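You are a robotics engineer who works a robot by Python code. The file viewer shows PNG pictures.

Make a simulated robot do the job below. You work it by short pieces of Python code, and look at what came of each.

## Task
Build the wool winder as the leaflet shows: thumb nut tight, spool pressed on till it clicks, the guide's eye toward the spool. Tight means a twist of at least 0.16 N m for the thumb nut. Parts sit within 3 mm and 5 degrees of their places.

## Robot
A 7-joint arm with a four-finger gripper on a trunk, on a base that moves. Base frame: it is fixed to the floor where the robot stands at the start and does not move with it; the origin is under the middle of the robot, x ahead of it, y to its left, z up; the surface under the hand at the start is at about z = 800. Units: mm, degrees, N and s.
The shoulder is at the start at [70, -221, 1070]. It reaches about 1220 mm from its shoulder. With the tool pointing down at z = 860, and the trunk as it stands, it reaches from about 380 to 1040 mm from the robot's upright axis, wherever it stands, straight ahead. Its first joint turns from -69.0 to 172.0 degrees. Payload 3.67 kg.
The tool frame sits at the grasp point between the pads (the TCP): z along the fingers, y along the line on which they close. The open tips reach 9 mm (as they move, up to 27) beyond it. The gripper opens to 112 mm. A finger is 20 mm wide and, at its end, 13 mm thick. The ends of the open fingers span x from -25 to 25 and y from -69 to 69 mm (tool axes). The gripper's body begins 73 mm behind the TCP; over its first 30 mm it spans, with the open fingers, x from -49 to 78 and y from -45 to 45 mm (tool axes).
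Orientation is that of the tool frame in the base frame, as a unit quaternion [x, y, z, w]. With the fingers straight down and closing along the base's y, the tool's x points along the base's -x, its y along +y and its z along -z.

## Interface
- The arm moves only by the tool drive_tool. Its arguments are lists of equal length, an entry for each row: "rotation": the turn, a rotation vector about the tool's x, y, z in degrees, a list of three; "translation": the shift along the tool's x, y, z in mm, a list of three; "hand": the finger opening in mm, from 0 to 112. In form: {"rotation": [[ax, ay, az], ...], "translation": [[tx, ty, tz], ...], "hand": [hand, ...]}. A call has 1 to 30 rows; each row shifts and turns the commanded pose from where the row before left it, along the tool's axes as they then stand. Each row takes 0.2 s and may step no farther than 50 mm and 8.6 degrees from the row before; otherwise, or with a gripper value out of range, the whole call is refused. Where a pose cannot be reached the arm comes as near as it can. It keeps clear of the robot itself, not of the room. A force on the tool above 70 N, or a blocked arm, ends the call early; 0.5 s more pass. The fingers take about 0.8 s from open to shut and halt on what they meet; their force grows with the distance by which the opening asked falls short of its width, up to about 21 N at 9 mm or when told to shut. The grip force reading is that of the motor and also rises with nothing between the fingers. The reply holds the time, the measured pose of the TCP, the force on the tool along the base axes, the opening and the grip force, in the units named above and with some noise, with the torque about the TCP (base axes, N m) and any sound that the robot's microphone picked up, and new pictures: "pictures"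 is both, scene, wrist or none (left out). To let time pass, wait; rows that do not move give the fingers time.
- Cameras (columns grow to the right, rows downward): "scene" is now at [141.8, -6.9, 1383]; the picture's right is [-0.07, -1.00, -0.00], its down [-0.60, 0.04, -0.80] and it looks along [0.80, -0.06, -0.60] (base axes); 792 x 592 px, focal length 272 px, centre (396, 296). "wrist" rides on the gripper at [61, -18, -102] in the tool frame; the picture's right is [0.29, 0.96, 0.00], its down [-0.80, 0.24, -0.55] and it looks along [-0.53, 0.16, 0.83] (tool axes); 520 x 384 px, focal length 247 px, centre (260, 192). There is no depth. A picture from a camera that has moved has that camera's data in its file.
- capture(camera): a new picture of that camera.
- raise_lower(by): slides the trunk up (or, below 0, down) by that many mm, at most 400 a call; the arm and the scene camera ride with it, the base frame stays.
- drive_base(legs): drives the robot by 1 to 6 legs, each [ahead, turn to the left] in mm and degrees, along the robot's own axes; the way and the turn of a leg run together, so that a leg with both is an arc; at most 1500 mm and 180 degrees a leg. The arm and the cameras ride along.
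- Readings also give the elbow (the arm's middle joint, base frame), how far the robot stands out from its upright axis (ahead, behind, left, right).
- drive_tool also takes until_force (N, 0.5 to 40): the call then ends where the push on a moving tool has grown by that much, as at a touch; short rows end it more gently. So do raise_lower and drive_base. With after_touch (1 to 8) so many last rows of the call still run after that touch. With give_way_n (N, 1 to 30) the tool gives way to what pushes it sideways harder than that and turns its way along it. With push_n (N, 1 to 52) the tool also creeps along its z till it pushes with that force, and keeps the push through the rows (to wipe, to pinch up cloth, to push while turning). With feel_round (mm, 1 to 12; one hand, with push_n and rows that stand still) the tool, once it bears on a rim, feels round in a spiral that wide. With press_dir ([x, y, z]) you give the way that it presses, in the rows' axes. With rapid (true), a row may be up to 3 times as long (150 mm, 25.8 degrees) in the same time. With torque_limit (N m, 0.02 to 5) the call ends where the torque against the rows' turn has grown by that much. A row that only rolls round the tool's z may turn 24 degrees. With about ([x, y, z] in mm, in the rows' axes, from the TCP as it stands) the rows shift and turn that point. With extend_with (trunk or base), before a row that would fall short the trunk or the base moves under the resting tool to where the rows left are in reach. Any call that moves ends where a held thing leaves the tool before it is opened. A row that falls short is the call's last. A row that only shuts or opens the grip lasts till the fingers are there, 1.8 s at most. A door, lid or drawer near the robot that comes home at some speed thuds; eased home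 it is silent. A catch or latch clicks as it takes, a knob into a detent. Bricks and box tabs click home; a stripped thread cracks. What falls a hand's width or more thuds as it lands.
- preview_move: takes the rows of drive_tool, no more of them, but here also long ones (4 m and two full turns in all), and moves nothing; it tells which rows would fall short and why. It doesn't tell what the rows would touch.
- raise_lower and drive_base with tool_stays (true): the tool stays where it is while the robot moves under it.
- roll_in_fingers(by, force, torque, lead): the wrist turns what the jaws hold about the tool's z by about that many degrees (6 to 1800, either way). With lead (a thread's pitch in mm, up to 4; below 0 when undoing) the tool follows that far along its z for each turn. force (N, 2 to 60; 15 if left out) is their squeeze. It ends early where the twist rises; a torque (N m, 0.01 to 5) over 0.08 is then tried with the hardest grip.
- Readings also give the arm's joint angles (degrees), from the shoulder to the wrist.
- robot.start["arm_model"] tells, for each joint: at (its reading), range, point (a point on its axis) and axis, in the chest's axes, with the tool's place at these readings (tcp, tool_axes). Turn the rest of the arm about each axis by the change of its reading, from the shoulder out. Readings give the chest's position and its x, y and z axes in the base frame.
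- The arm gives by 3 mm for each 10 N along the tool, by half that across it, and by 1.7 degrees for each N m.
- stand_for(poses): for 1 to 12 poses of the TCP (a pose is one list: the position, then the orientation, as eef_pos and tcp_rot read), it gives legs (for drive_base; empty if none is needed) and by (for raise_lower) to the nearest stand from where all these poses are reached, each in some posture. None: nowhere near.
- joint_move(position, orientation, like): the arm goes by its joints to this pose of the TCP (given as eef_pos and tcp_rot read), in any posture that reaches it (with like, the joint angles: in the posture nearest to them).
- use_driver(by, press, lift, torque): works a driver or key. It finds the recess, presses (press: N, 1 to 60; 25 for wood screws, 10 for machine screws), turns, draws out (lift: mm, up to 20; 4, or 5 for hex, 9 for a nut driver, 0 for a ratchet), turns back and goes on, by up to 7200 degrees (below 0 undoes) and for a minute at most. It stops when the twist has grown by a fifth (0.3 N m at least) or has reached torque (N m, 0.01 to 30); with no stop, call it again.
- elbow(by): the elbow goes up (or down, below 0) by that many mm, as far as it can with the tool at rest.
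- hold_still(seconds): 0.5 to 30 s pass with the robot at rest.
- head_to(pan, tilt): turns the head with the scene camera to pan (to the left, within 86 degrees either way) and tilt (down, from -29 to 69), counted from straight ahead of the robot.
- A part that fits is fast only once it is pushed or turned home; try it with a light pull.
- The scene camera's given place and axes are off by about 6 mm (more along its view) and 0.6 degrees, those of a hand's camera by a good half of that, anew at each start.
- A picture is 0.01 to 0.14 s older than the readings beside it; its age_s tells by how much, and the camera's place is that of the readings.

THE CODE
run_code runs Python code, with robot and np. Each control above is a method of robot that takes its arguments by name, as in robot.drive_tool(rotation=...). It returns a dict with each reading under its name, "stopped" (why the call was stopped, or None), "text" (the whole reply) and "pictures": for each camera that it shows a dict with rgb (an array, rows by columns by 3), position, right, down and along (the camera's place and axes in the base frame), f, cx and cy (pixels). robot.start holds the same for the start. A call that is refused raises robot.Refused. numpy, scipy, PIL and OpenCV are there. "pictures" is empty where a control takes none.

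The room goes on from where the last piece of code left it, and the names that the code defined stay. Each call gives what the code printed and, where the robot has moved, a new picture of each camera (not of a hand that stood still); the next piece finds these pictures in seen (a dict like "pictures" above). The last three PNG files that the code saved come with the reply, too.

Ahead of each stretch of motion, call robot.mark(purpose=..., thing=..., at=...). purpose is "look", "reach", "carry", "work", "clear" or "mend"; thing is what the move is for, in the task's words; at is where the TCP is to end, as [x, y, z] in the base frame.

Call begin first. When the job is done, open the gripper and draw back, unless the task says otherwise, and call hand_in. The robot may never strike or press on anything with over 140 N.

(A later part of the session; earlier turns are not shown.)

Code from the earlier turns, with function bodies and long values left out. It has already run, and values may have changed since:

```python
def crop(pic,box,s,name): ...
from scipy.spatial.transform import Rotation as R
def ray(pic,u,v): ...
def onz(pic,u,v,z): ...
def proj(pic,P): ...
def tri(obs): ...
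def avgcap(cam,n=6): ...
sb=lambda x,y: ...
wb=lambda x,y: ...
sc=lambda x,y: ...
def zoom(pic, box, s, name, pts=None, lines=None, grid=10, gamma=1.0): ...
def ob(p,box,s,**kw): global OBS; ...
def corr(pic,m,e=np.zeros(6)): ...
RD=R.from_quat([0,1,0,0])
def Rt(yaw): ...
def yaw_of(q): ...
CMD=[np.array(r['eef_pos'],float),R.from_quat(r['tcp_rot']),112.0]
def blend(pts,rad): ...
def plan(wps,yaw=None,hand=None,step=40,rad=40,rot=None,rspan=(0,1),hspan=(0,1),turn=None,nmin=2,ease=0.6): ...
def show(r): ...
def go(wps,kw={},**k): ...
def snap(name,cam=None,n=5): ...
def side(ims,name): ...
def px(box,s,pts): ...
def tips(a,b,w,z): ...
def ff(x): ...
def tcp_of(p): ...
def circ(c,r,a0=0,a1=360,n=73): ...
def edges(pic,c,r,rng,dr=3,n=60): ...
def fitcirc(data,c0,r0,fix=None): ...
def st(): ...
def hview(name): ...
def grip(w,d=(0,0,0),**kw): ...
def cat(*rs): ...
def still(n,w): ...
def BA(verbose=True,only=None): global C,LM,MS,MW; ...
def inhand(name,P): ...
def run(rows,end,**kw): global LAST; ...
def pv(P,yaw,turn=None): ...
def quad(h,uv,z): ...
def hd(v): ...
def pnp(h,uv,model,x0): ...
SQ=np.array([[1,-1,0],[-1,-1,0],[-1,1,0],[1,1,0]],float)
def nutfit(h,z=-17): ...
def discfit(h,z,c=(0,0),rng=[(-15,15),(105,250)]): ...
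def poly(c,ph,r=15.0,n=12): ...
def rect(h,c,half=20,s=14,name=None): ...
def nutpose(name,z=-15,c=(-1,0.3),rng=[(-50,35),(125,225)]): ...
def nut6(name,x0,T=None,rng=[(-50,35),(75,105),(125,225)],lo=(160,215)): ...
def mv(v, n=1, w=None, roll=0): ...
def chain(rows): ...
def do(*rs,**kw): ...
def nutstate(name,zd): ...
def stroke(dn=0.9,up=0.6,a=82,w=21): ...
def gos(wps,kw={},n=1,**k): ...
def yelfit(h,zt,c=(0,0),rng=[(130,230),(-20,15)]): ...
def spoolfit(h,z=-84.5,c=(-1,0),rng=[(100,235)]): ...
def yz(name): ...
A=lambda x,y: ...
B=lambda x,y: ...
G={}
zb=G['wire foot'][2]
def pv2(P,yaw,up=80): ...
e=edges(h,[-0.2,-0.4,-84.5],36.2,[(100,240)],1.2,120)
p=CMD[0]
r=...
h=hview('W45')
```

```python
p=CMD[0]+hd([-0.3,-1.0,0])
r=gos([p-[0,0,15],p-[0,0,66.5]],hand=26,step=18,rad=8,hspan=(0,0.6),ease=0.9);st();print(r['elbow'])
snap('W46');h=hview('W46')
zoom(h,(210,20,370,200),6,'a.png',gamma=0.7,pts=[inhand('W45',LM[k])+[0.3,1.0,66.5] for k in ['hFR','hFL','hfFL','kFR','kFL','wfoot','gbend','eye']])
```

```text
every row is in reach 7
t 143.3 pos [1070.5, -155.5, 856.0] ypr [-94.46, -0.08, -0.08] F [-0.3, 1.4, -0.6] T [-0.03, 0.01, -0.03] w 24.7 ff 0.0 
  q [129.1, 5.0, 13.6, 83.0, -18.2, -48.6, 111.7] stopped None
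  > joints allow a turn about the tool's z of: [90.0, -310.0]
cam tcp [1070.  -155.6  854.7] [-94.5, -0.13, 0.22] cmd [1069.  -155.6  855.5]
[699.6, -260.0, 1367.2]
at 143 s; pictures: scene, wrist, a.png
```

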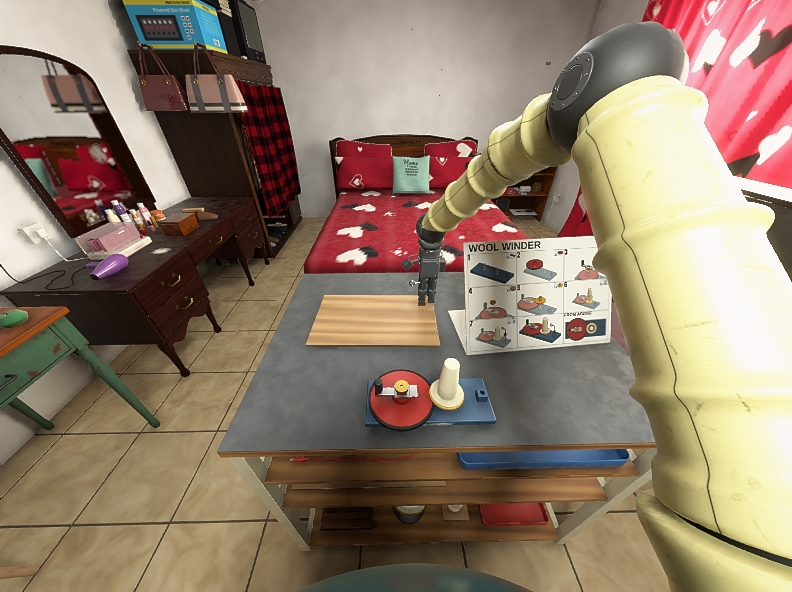

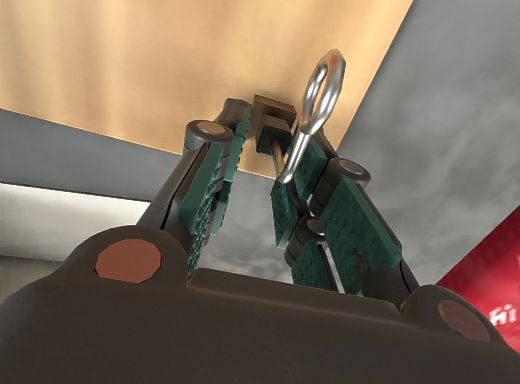

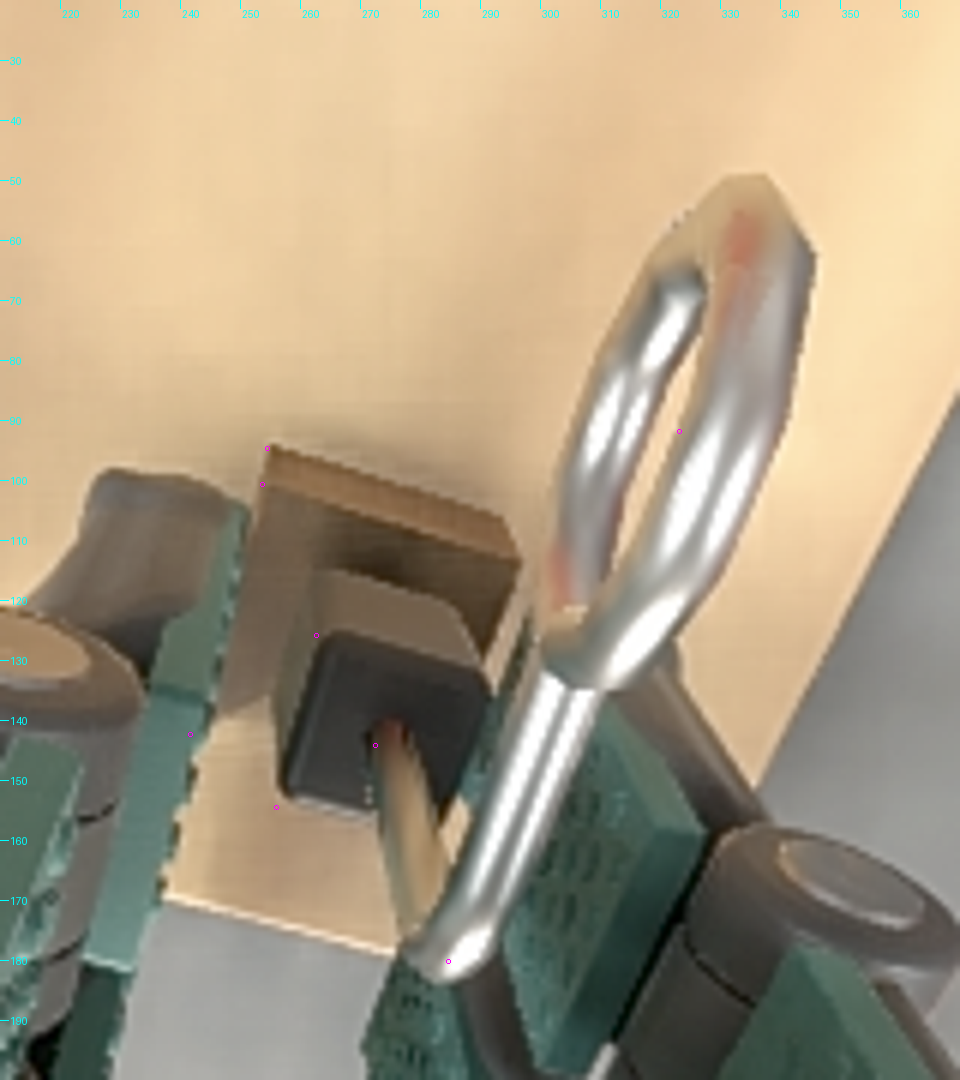

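```python
r=do(still(2,0));st()
snap('W47');h=hview('W47')
side([zoom(hview('W46'),(240,40,350,195),6,'a.png',gamma=0.7),zoom(h,(240,40,350,195),6,'a.png',gamma=0.7)],'a.png')
```

```text
t 144.0 pos [1070.7, -155.7, 856.5] ypr [-94.46, -0.08, -0.08] F [0.0, -0.1, 0.1] T [-0.02, -0.01, -0.04] w 14.0 ff 20.8 
  q [129.1, 5.0, 13.6, 82.9, -18.1, -48.6, 111.7] stopped None
  > mean force: [0.26, -0.13, -0.02]
  > joints allow a turn about the tool's z of: [90.0, -310.0]
cam tcp [1070.1 -155.7  855.2] [-94.5, -0.11, 0.22] cmd [1069.  -155.6  855.5]
at 144 s; pictures: scene, wrist, a.png
```

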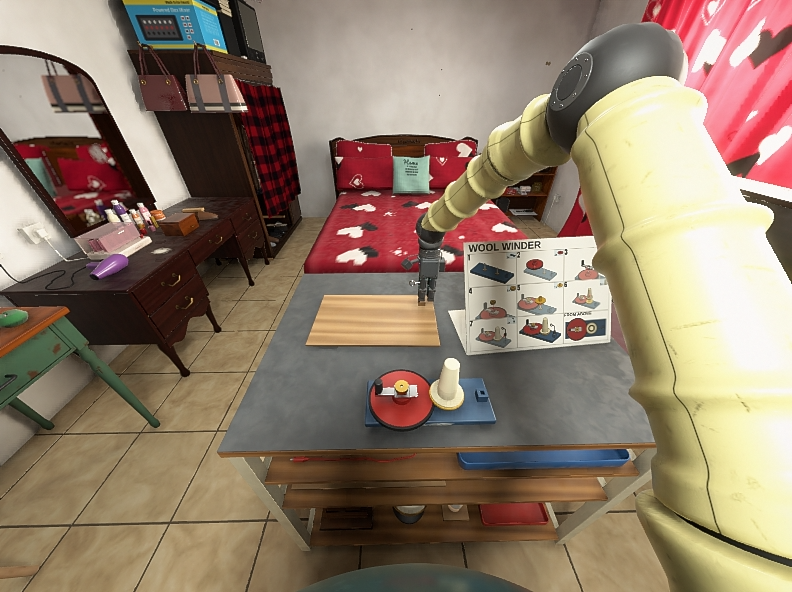

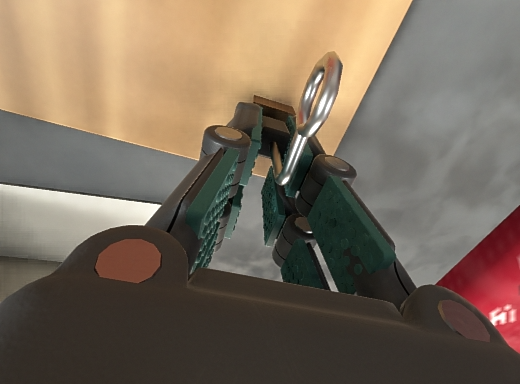

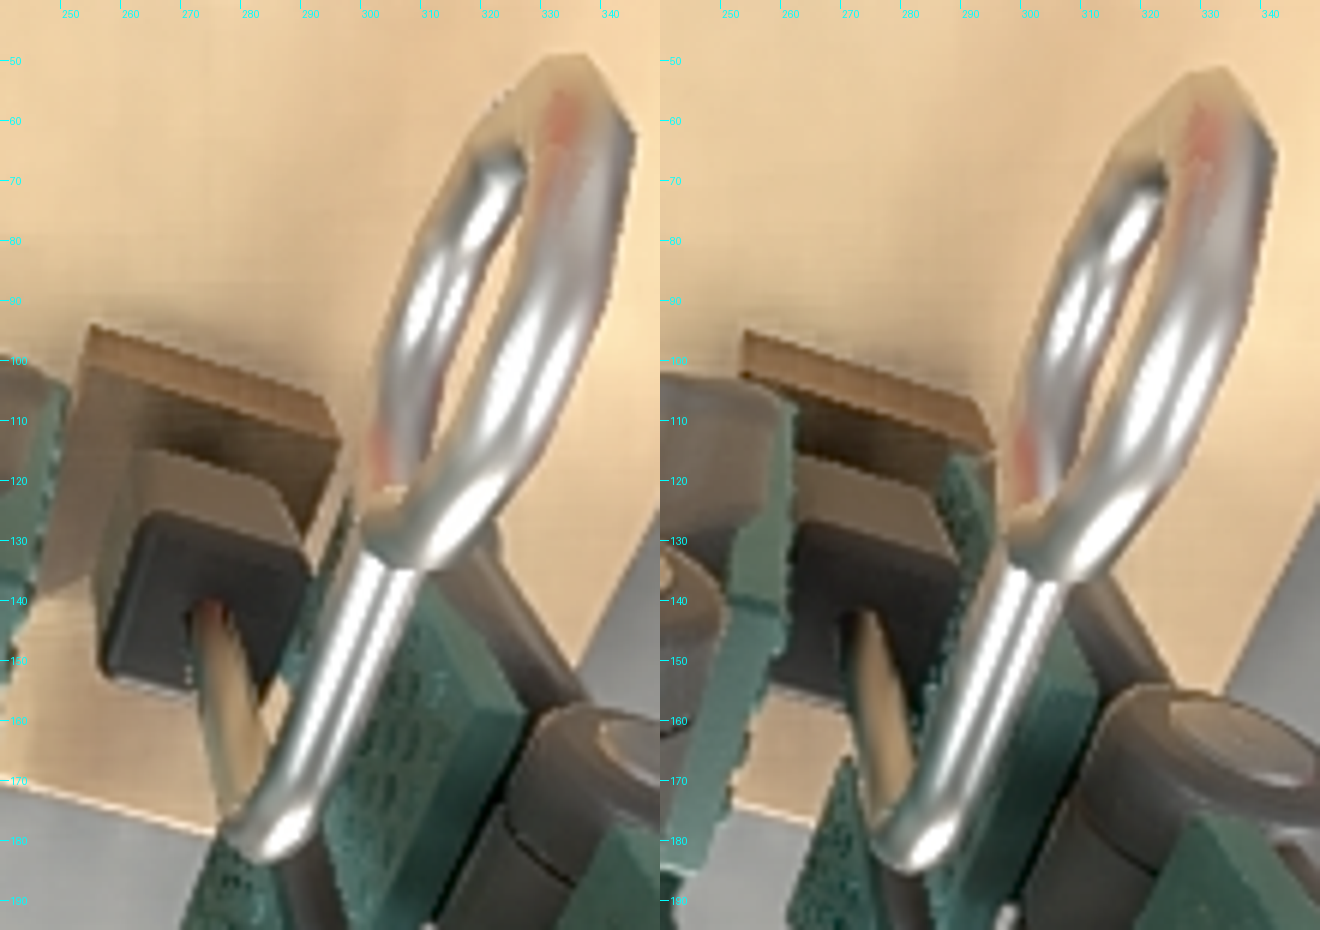

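```python
wf=onz(h,274.7,144.7,-3.3);bd=onz(h,281.7,180.3,33.5);lo=onz(h,273.3,118.5,-29.5);hi=onz(h,275.8,129.5,-4.5)
print(wf,bd,lo,hi,'lean',np.degrees(np.arctan2(wf[0]-bd[0],bd[2]-wf[2])),np.degrees(np.arctan2(lo[0]-hi[0],hi[2]-lo[2])))
hA=onz(h,240+(740-660)/6,40+375/6,-34.3);hB=onz(h,240+(997-660)/6,40+447/6,-34.3);print('holder edge',hA,hB,np.linalg.norm(hA-hB))
```

```text
[-16.5   0.8  -3.3] [-20.1   0.1  33.5] [-20.1   0.2 -29.5] [-22.9  -0.8  -4.5] lean 5.523234475883322 6.34098526575775
holder edge [-23.8 -11.9 -34.3] [-24.3  12.  -34.3] 23.924607672788138
at 144 s; pictures: none, as the robot has not moved
```

```python
Bh=np.array([-11.1,0.2,-50.3]);Rh=R.from_euler('z',-93.2,degrees=True)*R.from_euler('y',6,degrees=True)
tg=np.array([702.2,-221.8,847.5])-Rh.apply(Bh);print(tg)
robot.mark(purpose="carry",thing="guide",at=(tg-[0,0,30]).tolist())
r=go([CMD[0]+hd([-2.7,0,26])],step=9,ease=0.3)
if not r['stopped'] and r['grip_width']>10:
    r=gos([[1066,-135,945],[860,-130,950],[tg[0],tg[1],948],tg],rot=Rh*RD,step=42,rad=40,rspan=(0.3,0.8),ease=0.95,n=2);st()
snap('W48');h=hview('W48');snap('S48')
zoom(h,(220,40,360,195),7,'a.png',gamma=0.7,pts=[wf,bd,lo,hi])
zoom(C['S48'],(400,320,550,435),8,'b.png')
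```

```text
[ 701.1 -238.1  896.4]
rows 4
t 145.1 pos [1070.6, -152.3, 882.6] ypr [-94.46, -0.08, -0.08] F [0.0, 0.4, 0.6] T [-0.03, -0.01, -0.01] w 14.0 ff 20.9 
  q [130.9, 4.8, 13.7, 82.8, -17.4, -50.4, 111.4] stopped None
  > joints allow a turn about the tool's z of: [90.0, -310.0]
every row is in reach 20
t 149.2 pos [702.9, -238.3, 893.1] ypr [-93.29, -0.66, 6.15] F [1.3, 0.3, -0.3] T [-0.03, -0.03, -0.02] w 14.0 ff 20.7 
  q [160.5, 16.1, 1.9, 137.8, -24.2, -24.1, 112.0] stopped None
  > mean force: [0.12, -0.29, -0.17]
  > joints allow a turn about the tool's z of: [130.0, -330.0]
cam tcp [ 703.3 -237.4  892.5] [-93.3, -0.7, 6.16] cmd [ 701.1 -238.1  896.4]
at 149 s; pictures: scene, wrist, a.png, b.png
```

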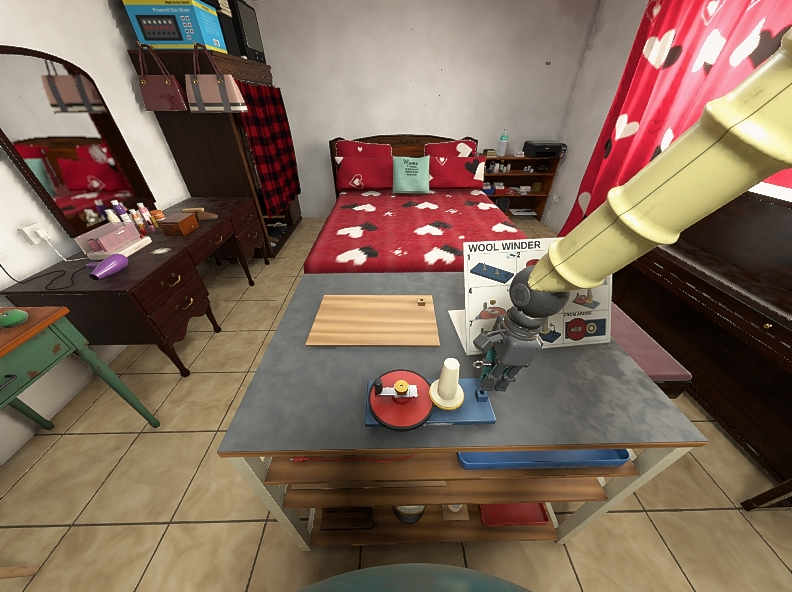

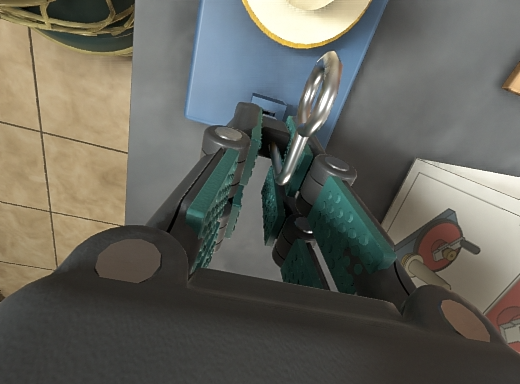

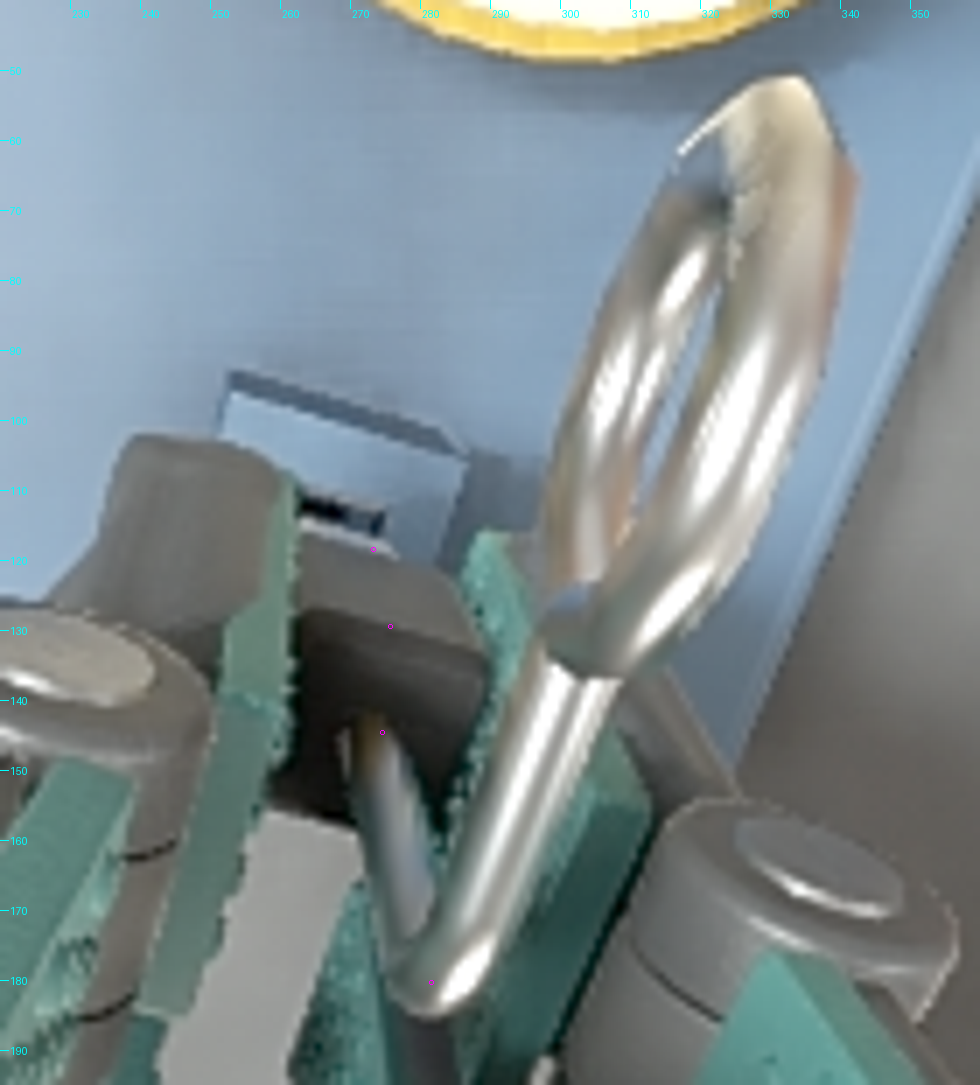

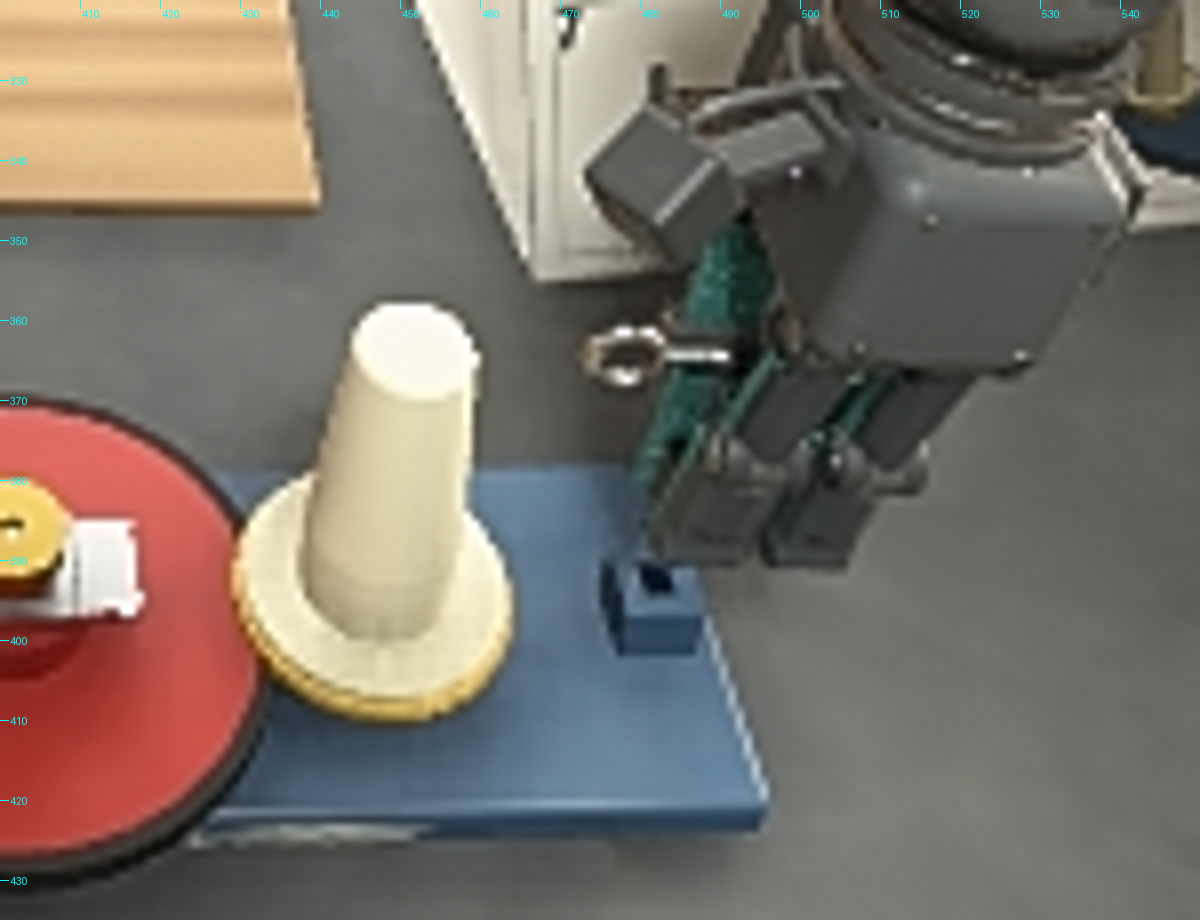

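```python
def toworld(name,P):
    c=C[name];h=hview(name);A=np.stack([c['right'],c['down'],c['along']],1);B=np.stack([h['right'],h['down'],h['along']],1)
    return c['position']+A@B.T@(np.array(P)-h['position'])
c=C['W48'];pb=toworld('W48',Bh);print('peg bottom',pb,'bend',toworld('W48',bd))
sA,sB=[onz(c,u,v,838.0) for u,v in px((220,40),7,[(227,389),(470,457)])];d=(sB-sA)/np.linalg.norm(sB-sA)
sc_=(sA+sB)/2+11*np.array([d[1],-d[0],0]);print(sA,sB,np.linalg.norm(sB-sA),np.degrees(np.arctan2(d[1],d[0])),'socket',sc_,'off',sc_-pb)
Rz=R.from_euler('z',-3.2,degrees=True);S5=np.r_[SQ,SQ[:1]]
side([zoom(c,(245,88,295,132),13,'a.png',gamma=0.8),zoom(c,(245,88,295,132),13,'a.png',gamma=0.8,lines=[Rz.apply(S5*4)+pb,Rz.apply(S5*11)+sc_,Rz.apply(S5*4.3)+sc_-[0,0,1]])],'a.png')
```

```text
peg bottom [ 704.8 -221.   843.7] bend [ 704.1 -221.1  928. ]
[ 692.8 -208.7  838. ] [ 715.  -209.5  838. ] 22.229256625841188 -2.033368433956525 socket [ 703.5 -220.1  838. ] off [-1.3  0.9 -5.7]
at 149 s; pictures: a.png
```

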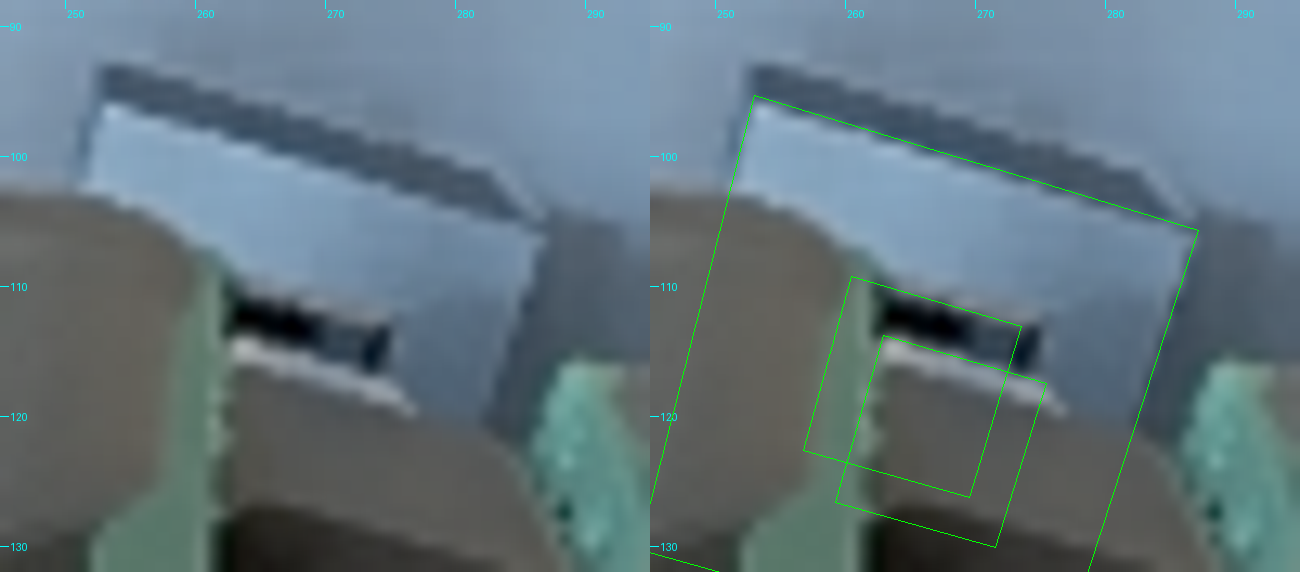

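```python
CMD[0][2]=893.0
p=CMD[0]+[-1.0,0.6,0]
r=go([p-[0,0,1.5],p-[0,0,30]],step=3.2,rad=1,ease=0,kw=dict(until_force=5));st()
snap('W49');c=C['W49'];snap('S49');print('peg bottom',toworld('W49',Bh),'block low',toworld('W49',lo))
zoom(hview('W49'),(220,40,360,195),7,'a.png',gamma=0.7,pts=[wf,bd,lo,hi])
zoom(C['S49'],(400,320,550,435),8,'b.png')
```

```text
rows 10
t 151.0 pos [701.9, -238.0, 879.8] ypr [-93.37, -0.66, 5.98] F [0.1, -2.4, -0.8] T [-0.15, -0.02, 0.01] w 14.0 ff 21.3 
  q [159.1, 15.2, 1.7, 138.1, -24.2, -22.2, 112.0] stopped stopped in row 6: the force on the tool changed by as much as was asked; the commanded pose now lies on the row's line, as far along as the tool got
  > joints allow a turn about the tool's z of: [130.0, -330.0]
  > stopped in row 6: the force on the tool changed by as much as was asked; the commanded pose now lies on the row's line, as far along as the tool got
cam tcp [ 701.6 -236.7  879.6] [-93.27, -0.61, 5.97] cmd [ 700.1 -237.5  880. ]
peg bottom [ 702.9 -220.5  830.7] block low [ 703.2 -213.7  852.3]
at 151 s; pictures: scene, wrist, a.png, b.png
```

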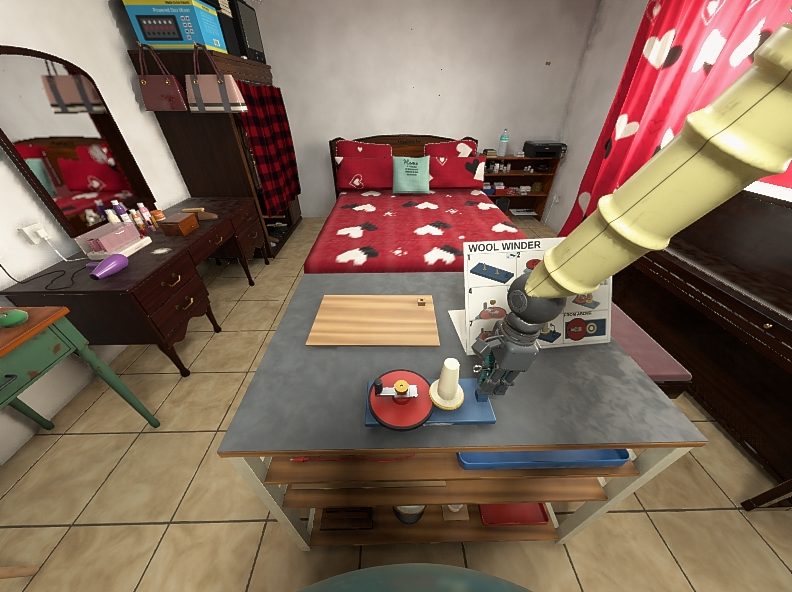

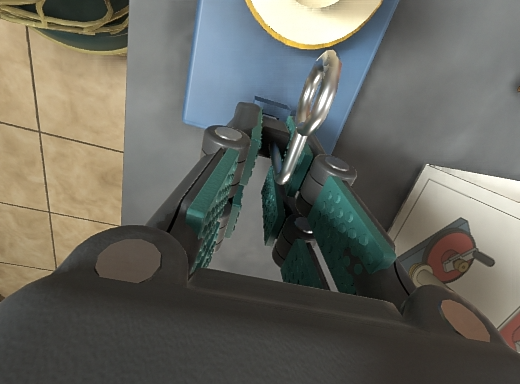

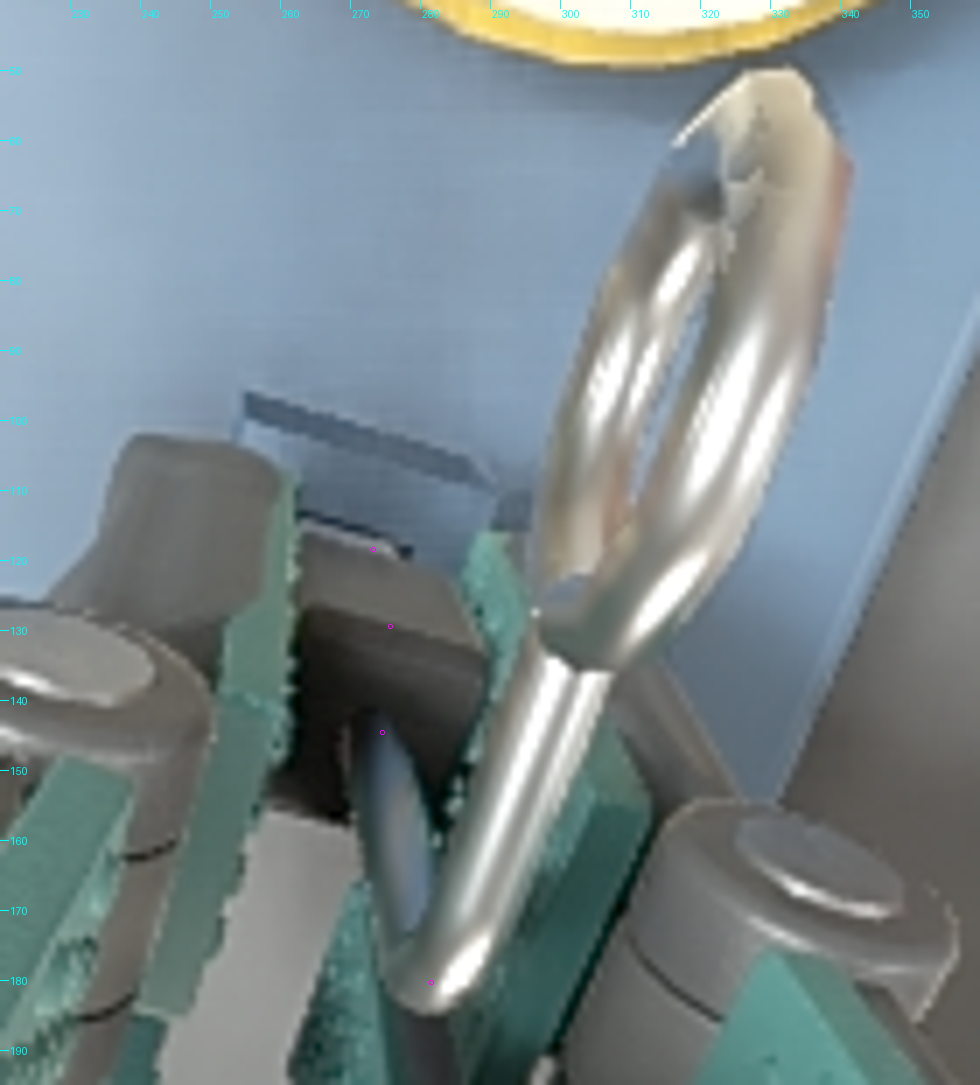

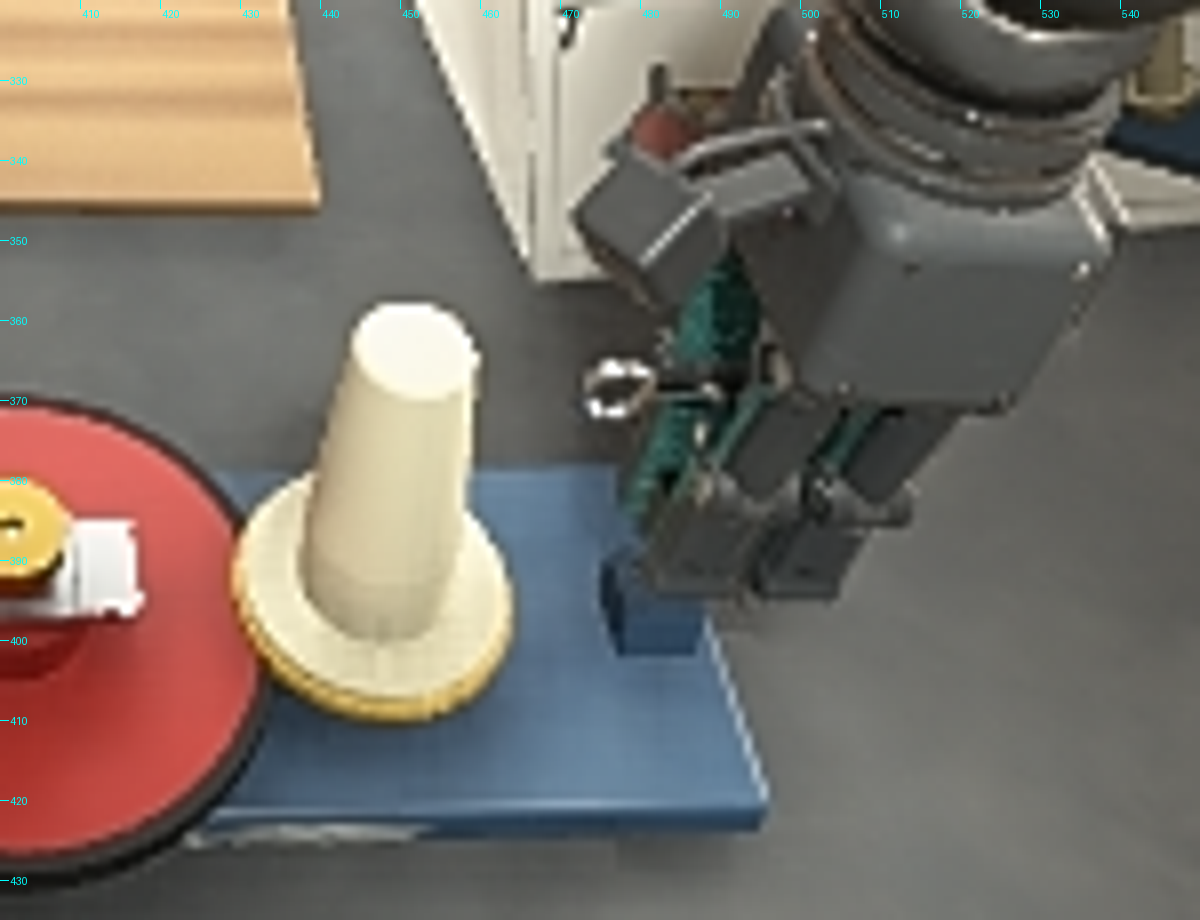

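```python
p=CMD[0]+[0.1,-0.9,0]
r=go([p-[0,0,1.2],p-[0,0,18]],step=2.8,rad=1,ease=0,kw=dict(until_force=8));st()
snap('W50');snap('S50');print('peg bottom',toworld('W50',Bh),'block low',toworld('W50',lo))
zoom(hview('W50'),(220,40,360,195),7,'a.png',gamma=0.7,pts=[wf,bd,lo,hi])
zoom(C['S50'],(400,320,550,435),8,'b.png')
```

```text
rows 7
t 152.8 pos [702.3, -236.2, 864.2] ypr [-93.36, -0.82, 5.98] F [1.3, -3.4, 0.9] T [-0.15, -0.04, -0.01] w 14.0 ff 20.6 
  q [157.0, 14.6, 1.3, 138.3, -24.3, -19.6, 111.8] stopped None
  > joints allow a turn about the tool's z of: [130.0, -330.0]
cam tcp [ 702.5 -236.9  865.3] [-93.3, -0.74, 6.03] cmd [ 700.2 -238.4  862. ]
peg bottom [ 704.  -220.7  816.4] block low [ 704.2 -213.9  838. ]
at 153 s; pictures: scene, wrist, a.png, b.png
```

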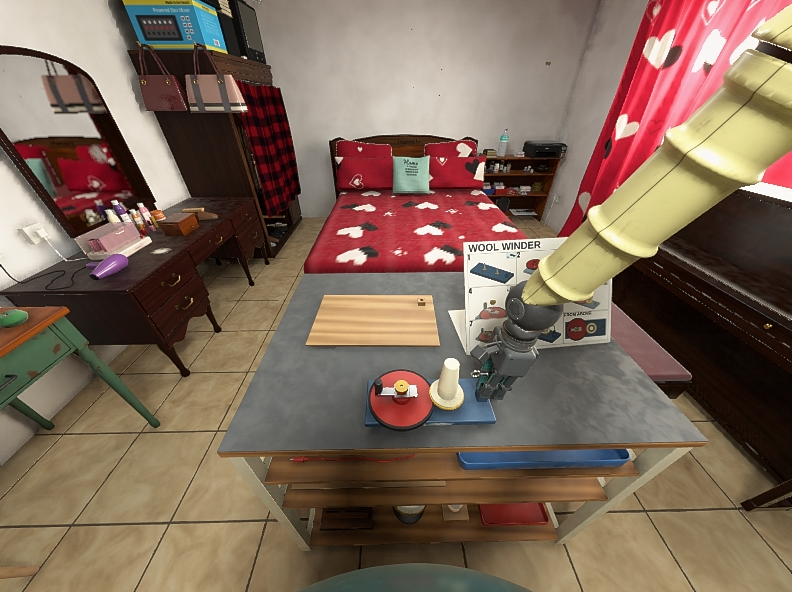

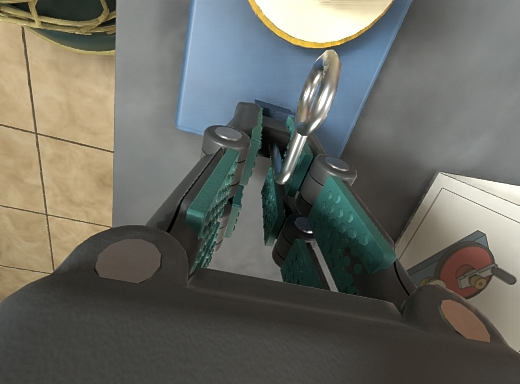

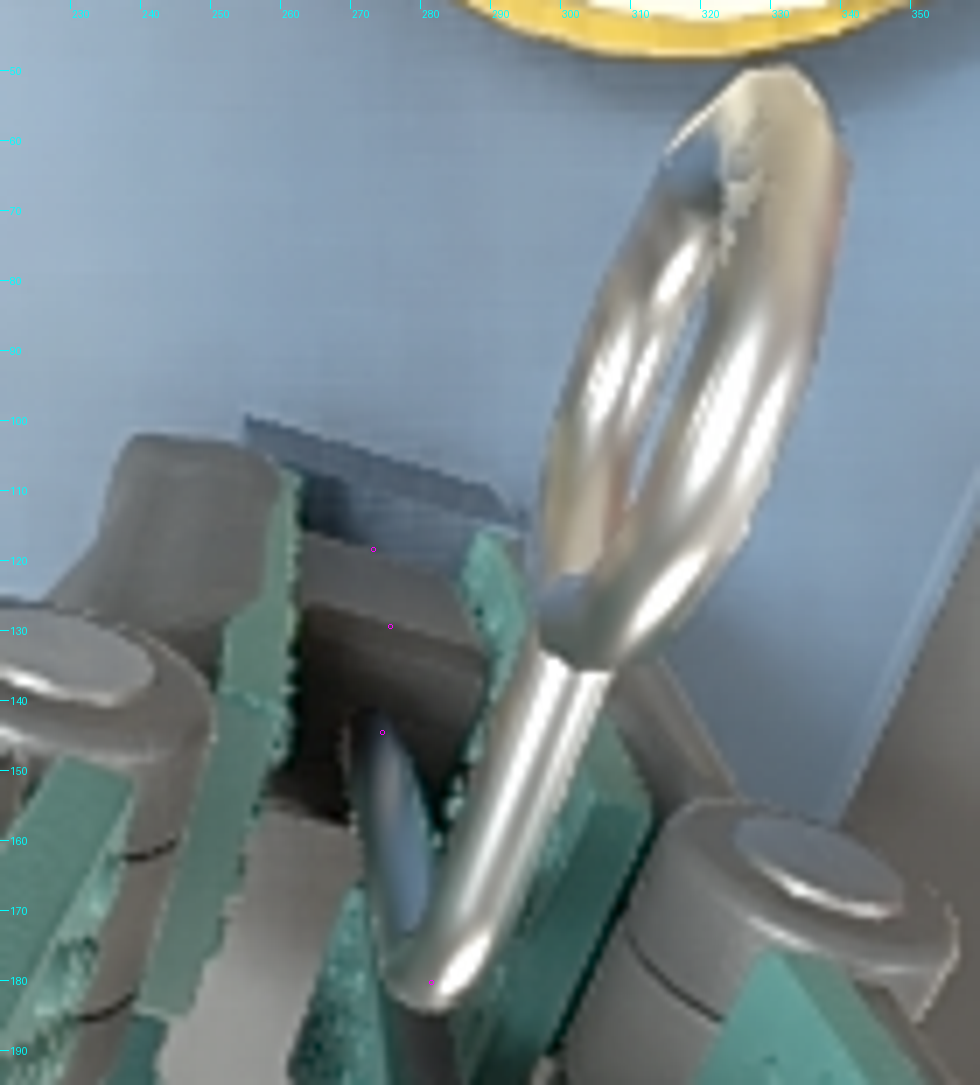

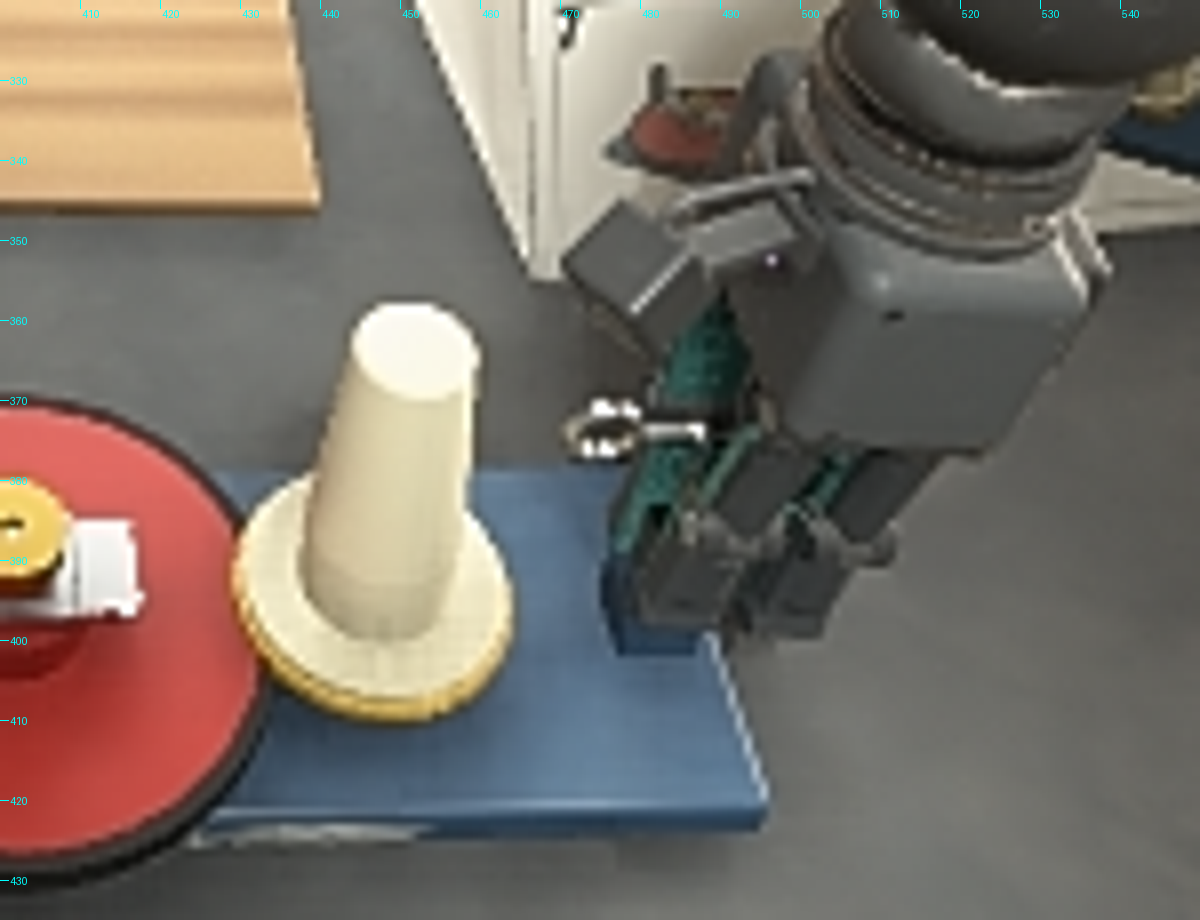

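```python
robot.mark(purpose="work",thing="guide",at=[701,-238,864])
rows,end=plan([CMD[0]+[0.2,-0.6,-3]],nmin=2,ease=0)
r=run(cat(rows,still(2,0)),end);st()
snap('W51');print('peg bottom',toworld('W51',Bh),'block low',toworld('W51',lo))
side([zoom(hview(n),(245,88,305,140),10,'a.png',gamma=0.7) for n in('W50','W51')],'a.png')
```

```text
t 153.6 pos [701.9, -237.7, 864.1] ypr [-93.21, -0.66, 6.31] F [-0.8, -1.3, 5.7] T [0.04, 0.02, 0.01] w 14.0 ff 21.0 
  q [156.8, 15.0, 1.3, 138.2, -24.3, -19.7, 111.5] stopped None
  > mean force: [-1.28, -0.29, 6.25]
  > joints allow a turn about the tool's z of: [130.0, -330.0]
cam tcp [ 701.3 -237.2  863.6] [-93.13, -0.68, 6.29] cmd [ 700.4 -239.   859. ]
peg bottom [ 702.8 -220.7  814.8] block low [ 703.  -214.   836.5]
at 154 s; pictures: scene, wrist, a.png
```

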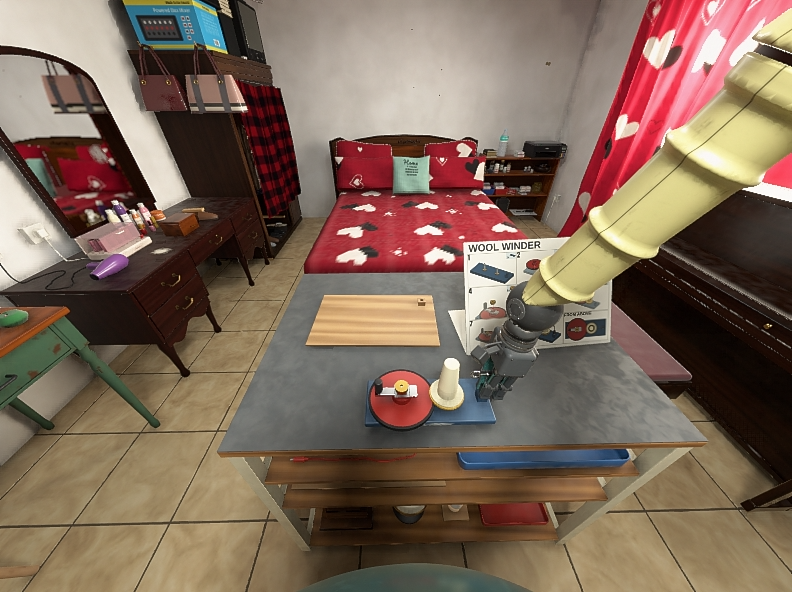

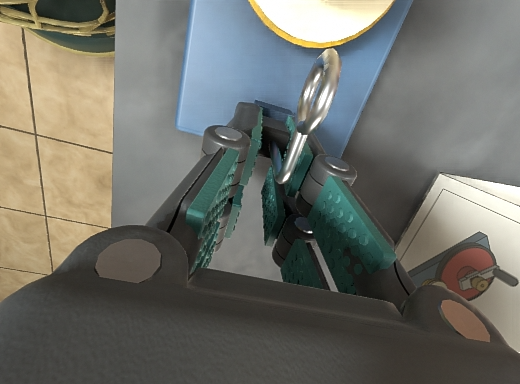

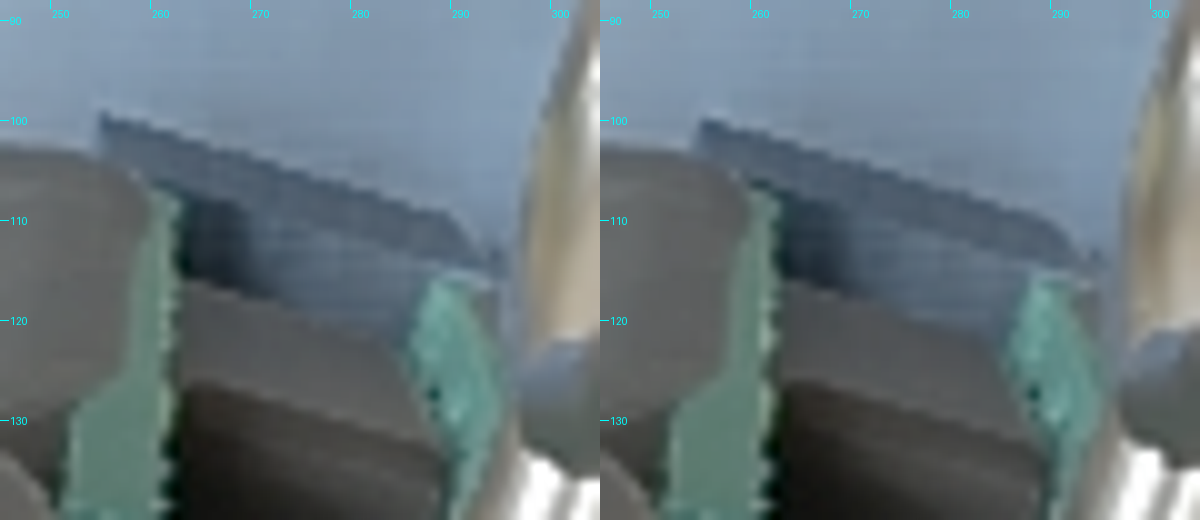

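```python
robot.mark(purpose="clear",thing="guide",at=[700,-255,1040])
rows,end=plan([CMD[0]+[0,0,1.8]],nmin=1,ease=0);end[2]=42.
r=run(cat(rows,still(1,42)),end)
snap('W52')
p=CMD[0]
r=gos([p+[0,-9,90],[700,-255,1040]],yaw=-93.2,hand=100,step=40,rad=30,rspan=(0.55,1),hspan=(0.55,1),ease=0.9);st()
snap('W53');snap('S53')
c=C['S53'];s_=np.array([702.8,-220.7,838.]);ux=np.array([0.056,0.998,0])
p1=np.array([713,-41.5,0]);p2=np.array([707.3,-141.2,0])
zoom(c,(355,340,505,435),9,'a.png',pts=[s_+[0,0,62],s_+[0,0,62]+27.3*ux,p1+[0,0,866.5],p2+[0,0,935.5],p1+50*ux+[0,0,887]])
side([zoom(hview('W52'),(230,40,360,195),5,'b.png',gamma=0.7,pts=[wf,bd,lo,hi]),zoom(C['W53'],(220,0,340,130),6,'b.png',gamma=0.8,pts=[s_+[0,0,62],s_+[0,0,62]+27.3*ux])],'b.png')
```

```text
t 154.5 pos [701.7, -236.7, 863.8] ypr [-93.21, -0.66, 6.31] F [0.1, 0.2, -0.3] T [-0.01, 0.02, 0.02] w 42.1 ff 0.0 
  q [156.8, 14.9, 1.3, 138.3, -24.3, -19.6, 111.5] stopped None
  > joints allow a turn about the tool's z of: [130.0, -330.0]
every row is in reach 8
t 157.9 pos [699.8, -255.3, 1042.9] ypr [-93.32, -0.09, 0.24] F [0.3, -0.4, 0.3] T [-0.03, -0.02, -0.01] w 100.5 ff 0.1 
  q [169.6, 42.9, 22.5, 132.9, -49.5, -64.5, 141.1] stopped None
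  > joints allow a turn about the tool's z of: [30.0, -330.0]
cam tcp [ 700.  -254.1 1040.5] [-93.32, -0.23, 0.43] cmd [ 700. -255. 1040.]
at 158 s; pictures: scene, wrist, a.png, b.png
```

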